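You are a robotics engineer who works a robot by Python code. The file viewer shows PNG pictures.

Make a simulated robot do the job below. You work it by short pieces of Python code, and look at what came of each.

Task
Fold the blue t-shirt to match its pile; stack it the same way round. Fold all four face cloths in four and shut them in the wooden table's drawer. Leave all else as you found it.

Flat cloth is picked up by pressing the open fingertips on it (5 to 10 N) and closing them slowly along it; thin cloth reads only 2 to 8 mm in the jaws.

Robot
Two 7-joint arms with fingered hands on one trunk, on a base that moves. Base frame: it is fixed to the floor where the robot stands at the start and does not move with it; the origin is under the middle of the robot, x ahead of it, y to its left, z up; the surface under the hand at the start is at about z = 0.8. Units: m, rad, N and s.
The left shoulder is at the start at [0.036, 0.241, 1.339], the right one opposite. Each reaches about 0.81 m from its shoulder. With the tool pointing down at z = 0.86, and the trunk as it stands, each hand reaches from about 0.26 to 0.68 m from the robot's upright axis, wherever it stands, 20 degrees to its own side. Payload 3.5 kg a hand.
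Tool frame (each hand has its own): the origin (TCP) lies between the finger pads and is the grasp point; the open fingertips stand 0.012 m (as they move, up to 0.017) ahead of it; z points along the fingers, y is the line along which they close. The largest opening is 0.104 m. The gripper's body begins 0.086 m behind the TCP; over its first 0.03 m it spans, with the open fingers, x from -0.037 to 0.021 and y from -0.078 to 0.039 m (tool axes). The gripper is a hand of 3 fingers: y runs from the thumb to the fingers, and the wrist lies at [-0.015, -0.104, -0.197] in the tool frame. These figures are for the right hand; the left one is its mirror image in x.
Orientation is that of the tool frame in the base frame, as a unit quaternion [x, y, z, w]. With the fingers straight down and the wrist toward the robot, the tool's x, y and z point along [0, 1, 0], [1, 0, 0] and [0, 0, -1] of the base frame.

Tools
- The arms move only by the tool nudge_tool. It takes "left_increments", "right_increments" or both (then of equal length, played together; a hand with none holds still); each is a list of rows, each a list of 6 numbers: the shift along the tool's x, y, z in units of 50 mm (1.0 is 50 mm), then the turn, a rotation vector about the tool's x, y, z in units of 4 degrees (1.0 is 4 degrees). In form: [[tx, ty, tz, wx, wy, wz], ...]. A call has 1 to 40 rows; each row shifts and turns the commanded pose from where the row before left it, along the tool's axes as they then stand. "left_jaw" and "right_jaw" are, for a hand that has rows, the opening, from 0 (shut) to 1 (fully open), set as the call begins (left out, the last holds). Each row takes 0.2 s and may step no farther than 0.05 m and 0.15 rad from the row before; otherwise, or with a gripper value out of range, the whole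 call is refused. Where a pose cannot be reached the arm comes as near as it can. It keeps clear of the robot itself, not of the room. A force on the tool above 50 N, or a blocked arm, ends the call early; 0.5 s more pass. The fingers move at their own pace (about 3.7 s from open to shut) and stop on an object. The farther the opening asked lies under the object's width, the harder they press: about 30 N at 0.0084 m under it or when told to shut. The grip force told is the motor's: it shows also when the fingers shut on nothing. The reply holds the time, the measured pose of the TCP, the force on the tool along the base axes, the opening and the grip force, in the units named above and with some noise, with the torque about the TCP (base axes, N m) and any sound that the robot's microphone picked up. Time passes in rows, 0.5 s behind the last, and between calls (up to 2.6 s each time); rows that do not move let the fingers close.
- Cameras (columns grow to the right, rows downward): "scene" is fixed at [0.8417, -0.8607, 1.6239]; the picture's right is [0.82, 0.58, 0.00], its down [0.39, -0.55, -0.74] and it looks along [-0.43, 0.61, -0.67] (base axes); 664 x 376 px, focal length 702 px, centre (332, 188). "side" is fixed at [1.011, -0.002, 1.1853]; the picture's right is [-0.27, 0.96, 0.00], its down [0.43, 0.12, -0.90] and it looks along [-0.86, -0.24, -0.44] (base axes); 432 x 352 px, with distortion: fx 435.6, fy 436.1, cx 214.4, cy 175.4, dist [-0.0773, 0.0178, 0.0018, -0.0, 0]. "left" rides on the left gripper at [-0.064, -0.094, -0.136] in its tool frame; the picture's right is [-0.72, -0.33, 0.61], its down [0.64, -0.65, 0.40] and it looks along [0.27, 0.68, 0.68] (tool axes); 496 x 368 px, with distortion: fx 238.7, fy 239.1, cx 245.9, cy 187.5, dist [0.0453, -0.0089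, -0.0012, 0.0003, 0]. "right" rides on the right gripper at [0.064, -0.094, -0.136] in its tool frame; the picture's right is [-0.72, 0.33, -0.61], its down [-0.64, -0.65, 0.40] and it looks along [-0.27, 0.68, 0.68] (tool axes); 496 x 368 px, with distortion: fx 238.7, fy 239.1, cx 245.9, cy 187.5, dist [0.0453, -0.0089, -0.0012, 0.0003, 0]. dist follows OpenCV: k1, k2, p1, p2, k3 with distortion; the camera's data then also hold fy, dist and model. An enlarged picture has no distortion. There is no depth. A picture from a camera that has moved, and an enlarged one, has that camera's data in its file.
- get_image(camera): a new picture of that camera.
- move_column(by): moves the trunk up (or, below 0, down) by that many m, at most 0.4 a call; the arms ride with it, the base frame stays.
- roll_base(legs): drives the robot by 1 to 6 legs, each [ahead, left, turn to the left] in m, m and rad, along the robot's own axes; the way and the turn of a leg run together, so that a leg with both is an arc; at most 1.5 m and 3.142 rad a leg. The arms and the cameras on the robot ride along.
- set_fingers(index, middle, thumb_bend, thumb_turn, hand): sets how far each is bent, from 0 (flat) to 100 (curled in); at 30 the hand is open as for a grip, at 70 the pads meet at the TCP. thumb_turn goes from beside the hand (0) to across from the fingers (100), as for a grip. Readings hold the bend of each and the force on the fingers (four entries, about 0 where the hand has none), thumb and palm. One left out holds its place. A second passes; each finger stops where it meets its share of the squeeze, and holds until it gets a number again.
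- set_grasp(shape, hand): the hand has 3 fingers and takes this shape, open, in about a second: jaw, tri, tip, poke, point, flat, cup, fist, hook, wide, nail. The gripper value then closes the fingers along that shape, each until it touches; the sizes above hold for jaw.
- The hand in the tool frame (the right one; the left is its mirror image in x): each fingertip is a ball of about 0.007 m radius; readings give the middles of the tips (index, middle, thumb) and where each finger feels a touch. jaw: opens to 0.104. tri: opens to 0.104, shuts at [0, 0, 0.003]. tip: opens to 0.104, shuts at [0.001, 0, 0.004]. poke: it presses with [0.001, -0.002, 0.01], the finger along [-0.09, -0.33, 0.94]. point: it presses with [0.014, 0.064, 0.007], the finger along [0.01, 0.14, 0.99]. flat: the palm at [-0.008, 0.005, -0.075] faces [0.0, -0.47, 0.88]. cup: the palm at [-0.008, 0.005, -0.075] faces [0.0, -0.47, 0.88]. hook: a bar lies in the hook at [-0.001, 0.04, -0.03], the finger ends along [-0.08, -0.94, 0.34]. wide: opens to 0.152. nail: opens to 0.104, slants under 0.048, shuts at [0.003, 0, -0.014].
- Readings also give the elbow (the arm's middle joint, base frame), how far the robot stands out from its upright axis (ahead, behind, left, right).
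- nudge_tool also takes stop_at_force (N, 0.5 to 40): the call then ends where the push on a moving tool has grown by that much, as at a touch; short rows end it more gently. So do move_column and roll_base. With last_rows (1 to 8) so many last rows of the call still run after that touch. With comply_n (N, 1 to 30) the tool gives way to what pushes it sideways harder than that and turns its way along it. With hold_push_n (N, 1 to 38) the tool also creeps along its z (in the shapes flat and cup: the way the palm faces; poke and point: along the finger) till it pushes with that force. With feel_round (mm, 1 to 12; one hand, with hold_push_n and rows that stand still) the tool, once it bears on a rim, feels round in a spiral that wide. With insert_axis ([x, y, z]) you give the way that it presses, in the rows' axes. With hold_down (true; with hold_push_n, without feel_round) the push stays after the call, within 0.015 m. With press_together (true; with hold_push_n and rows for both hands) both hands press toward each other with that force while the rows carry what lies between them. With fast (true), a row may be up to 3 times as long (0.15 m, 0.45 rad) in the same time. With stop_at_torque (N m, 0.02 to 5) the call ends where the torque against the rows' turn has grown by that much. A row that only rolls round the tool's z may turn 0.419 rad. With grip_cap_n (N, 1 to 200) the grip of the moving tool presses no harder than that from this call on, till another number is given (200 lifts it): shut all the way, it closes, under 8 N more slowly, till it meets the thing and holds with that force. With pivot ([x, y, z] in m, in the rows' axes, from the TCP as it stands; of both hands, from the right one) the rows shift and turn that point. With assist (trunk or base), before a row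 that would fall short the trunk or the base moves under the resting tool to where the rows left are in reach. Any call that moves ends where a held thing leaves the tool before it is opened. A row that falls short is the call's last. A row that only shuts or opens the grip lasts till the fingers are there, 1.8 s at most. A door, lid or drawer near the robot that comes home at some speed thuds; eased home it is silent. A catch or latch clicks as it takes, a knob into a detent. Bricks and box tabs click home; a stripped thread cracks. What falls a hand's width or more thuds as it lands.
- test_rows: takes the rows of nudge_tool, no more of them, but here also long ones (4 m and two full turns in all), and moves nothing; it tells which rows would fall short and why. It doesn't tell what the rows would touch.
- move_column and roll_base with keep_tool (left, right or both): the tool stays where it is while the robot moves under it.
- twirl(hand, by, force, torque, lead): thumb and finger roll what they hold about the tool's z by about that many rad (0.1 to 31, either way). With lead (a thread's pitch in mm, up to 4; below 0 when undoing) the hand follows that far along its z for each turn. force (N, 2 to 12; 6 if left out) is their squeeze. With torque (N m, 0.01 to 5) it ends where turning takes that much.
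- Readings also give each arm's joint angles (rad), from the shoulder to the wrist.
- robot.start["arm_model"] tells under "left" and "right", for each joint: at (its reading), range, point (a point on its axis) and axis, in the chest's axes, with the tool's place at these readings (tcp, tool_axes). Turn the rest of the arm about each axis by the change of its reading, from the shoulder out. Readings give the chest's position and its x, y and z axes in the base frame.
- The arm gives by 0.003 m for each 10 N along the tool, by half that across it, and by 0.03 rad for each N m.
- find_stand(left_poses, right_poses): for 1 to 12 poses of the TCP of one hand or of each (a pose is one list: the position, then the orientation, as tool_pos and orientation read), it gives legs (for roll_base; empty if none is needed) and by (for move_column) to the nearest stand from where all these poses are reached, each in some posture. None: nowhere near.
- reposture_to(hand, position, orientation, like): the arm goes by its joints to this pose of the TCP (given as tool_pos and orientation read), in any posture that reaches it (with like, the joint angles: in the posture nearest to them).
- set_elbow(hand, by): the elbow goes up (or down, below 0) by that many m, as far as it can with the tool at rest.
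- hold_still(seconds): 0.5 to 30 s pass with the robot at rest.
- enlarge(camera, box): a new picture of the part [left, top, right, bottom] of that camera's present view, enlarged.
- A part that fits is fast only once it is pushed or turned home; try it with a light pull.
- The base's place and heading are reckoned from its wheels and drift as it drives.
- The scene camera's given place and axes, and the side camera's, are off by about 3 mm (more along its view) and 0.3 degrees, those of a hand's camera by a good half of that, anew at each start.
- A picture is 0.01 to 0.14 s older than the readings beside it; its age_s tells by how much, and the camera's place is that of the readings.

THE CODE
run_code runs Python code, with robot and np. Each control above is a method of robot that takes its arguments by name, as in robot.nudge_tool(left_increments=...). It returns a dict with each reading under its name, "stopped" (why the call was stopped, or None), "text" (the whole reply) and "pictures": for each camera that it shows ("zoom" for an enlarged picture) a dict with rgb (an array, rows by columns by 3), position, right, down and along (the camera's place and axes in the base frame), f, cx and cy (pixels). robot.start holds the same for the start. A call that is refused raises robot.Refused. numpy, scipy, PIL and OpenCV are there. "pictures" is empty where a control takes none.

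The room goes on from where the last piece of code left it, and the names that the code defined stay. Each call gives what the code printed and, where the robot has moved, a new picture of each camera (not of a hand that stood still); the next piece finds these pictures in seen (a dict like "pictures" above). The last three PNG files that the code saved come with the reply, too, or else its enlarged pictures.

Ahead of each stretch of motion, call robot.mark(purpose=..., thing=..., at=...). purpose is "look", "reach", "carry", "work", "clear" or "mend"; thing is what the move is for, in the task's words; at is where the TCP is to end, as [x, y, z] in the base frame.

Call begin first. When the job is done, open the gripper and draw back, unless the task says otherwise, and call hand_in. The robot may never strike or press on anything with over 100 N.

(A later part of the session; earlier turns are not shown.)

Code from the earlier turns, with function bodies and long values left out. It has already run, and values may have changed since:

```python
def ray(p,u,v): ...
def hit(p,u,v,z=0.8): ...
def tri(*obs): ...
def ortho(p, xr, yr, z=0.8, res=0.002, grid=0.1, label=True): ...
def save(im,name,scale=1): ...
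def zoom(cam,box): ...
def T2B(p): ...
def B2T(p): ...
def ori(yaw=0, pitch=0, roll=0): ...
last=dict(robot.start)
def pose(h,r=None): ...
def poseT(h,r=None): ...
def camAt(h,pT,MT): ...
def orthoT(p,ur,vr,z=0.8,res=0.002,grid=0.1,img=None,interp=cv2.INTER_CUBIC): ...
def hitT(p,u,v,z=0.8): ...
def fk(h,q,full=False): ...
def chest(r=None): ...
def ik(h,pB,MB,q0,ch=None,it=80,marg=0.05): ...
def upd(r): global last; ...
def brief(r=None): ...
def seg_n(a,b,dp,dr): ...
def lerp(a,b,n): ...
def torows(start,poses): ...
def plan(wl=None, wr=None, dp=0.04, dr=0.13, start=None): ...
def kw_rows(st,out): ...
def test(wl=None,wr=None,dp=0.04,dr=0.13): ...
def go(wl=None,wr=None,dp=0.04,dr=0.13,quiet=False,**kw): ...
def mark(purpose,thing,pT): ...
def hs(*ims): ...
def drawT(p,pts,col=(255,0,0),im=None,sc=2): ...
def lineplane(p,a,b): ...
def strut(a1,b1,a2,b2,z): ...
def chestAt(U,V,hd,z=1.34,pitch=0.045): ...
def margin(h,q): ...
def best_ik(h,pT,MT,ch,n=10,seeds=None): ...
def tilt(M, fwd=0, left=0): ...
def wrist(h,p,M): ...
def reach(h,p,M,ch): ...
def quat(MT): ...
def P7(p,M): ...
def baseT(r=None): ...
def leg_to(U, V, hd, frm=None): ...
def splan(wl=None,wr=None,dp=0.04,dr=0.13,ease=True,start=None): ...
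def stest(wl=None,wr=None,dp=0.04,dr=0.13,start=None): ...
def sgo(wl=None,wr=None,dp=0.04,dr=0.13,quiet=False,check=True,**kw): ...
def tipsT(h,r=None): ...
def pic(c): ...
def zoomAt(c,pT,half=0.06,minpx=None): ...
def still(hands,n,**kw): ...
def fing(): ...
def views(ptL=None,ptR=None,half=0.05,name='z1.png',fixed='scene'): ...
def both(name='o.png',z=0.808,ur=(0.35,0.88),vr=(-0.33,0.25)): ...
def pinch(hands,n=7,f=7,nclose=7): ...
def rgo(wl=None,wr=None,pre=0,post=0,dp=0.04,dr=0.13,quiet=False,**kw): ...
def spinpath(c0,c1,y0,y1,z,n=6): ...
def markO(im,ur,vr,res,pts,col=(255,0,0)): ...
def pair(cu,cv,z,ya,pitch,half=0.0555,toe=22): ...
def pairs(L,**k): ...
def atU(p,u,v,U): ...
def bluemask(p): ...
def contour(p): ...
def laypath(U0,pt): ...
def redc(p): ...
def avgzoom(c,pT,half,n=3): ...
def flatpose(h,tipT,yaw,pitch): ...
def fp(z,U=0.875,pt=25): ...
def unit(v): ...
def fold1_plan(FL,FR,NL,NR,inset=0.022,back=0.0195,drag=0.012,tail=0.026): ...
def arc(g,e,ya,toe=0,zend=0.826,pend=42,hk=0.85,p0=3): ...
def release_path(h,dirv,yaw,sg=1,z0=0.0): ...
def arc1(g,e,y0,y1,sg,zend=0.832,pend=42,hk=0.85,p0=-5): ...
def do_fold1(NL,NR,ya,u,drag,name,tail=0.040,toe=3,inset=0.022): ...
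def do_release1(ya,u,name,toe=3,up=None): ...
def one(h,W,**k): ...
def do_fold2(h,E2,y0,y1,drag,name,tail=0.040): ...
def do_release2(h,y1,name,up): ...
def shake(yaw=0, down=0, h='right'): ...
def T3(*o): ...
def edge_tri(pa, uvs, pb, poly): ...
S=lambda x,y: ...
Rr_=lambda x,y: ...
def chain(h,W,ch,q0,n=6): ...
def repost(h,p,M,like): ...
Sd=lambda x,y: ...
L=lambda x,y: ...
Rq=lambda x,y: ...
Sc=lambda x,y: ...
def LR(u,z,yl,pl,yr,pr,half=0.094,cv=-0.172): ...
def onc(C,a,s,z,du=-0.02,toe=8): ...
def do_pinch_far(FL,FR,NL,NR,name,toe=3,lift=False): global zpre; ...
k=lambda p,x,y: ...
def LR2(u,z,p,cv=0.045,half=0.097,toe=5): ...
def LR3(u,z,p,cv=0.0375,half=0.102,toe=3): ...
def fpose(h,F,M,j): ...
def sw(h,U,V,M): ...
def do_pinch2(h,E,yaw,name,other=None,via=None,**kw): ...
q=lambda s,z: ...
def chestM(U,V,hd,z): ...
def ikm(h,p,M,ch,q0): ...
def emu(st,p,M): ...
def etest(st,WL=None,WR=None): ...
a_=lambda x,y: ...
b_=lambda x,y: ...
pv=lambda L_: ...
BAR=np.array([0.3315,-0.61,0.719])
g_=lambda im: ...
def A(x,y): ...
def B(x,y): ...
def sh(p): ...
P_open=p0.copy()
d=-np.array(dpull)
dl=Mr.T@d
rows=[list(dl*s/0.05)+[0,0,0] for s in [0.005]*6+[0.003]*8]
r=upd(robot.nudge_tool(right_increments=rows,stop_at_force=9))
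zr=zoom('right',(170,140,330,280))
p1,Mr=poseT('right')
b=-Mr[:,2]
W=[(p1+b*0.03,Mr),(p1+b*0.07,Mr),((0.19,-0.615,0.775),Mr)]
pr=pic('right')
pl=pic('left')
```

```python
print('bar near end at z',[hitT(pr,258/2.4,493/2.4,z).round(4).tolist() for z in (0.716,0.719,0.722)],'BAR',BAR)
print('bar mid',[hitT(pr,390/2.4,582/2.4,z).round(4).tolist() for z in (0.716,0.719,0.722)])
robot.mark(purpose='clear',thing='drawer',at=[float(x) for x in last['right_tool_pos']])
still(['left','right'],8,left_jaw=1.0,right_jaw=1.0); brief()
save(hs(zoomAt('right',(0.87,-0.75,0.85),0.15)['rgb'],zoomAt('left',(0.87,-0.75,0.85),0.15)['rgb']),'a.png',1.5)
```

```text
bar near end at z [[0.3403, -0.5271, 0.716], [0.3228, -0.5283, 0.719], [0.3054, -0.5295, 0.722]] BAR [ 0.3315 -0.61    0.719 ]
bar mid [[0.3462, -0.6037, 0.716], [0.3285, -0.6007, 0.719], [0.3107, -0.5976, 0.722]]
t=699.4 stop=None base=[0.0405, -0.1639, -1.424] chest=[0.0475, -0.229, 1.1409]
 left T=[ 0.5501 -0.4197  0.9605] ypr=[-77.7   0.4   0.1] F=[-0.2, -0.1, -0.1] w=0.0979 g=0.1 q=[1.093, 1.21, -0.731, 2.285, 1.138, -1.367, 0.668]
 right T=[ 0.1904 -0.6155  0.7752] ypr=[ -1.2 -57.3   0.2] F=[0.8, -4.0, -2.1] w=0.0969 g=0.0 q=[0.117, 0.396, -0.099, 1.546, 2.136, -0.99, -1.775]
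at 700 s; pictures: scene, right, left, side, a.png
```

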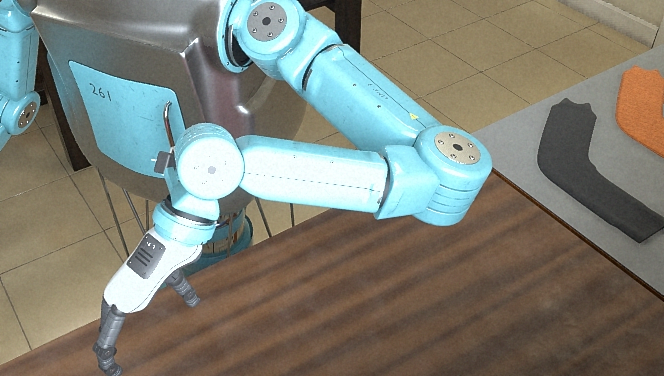

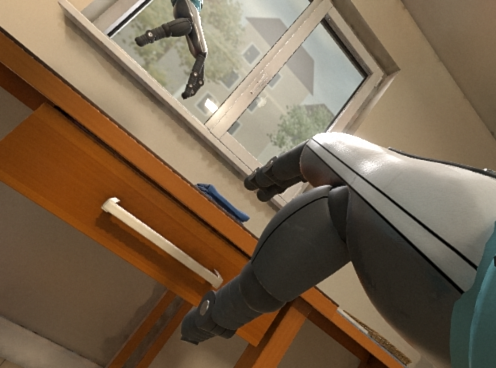

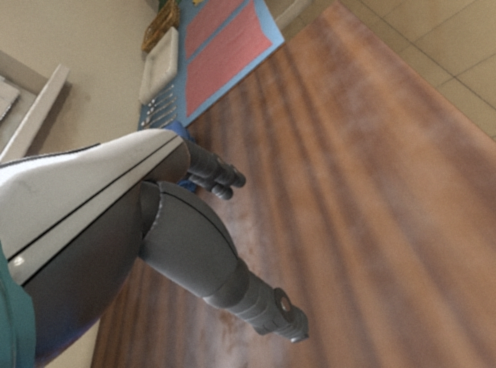

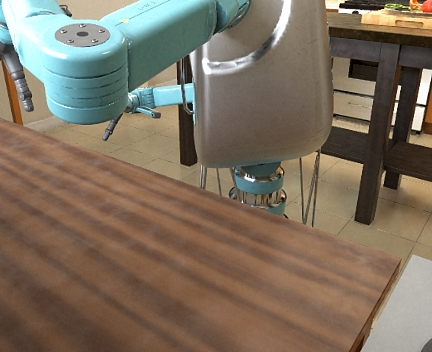

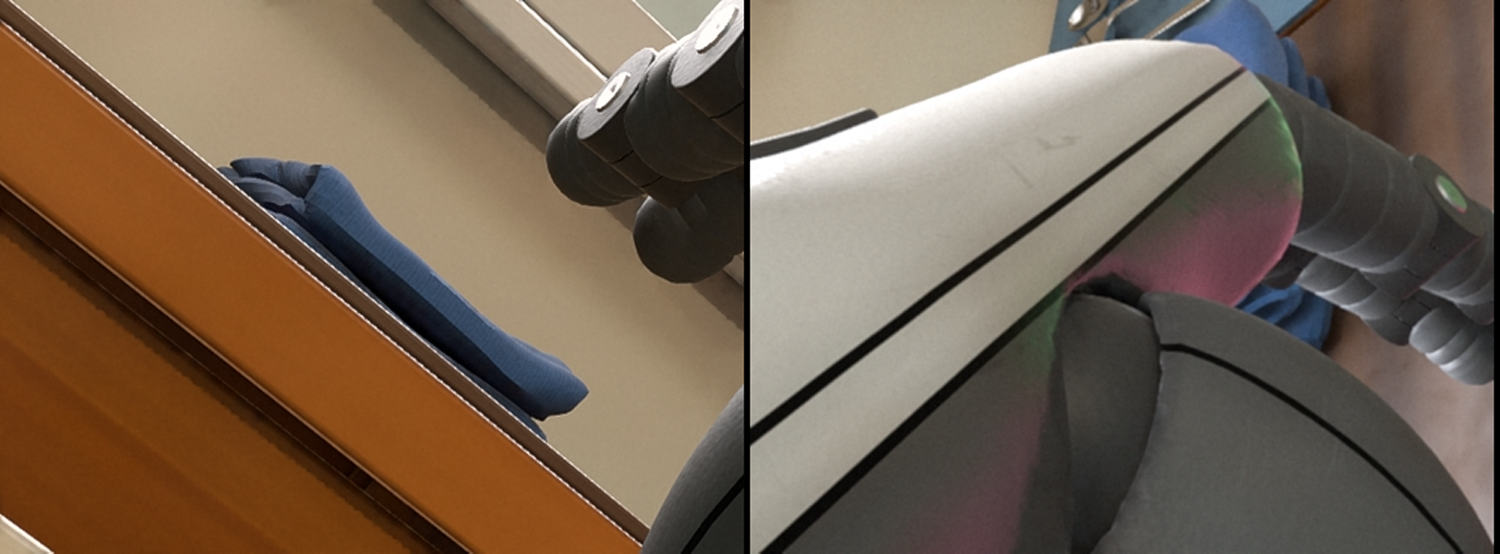

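Request:
hand_in()

```text
Handed in.
```

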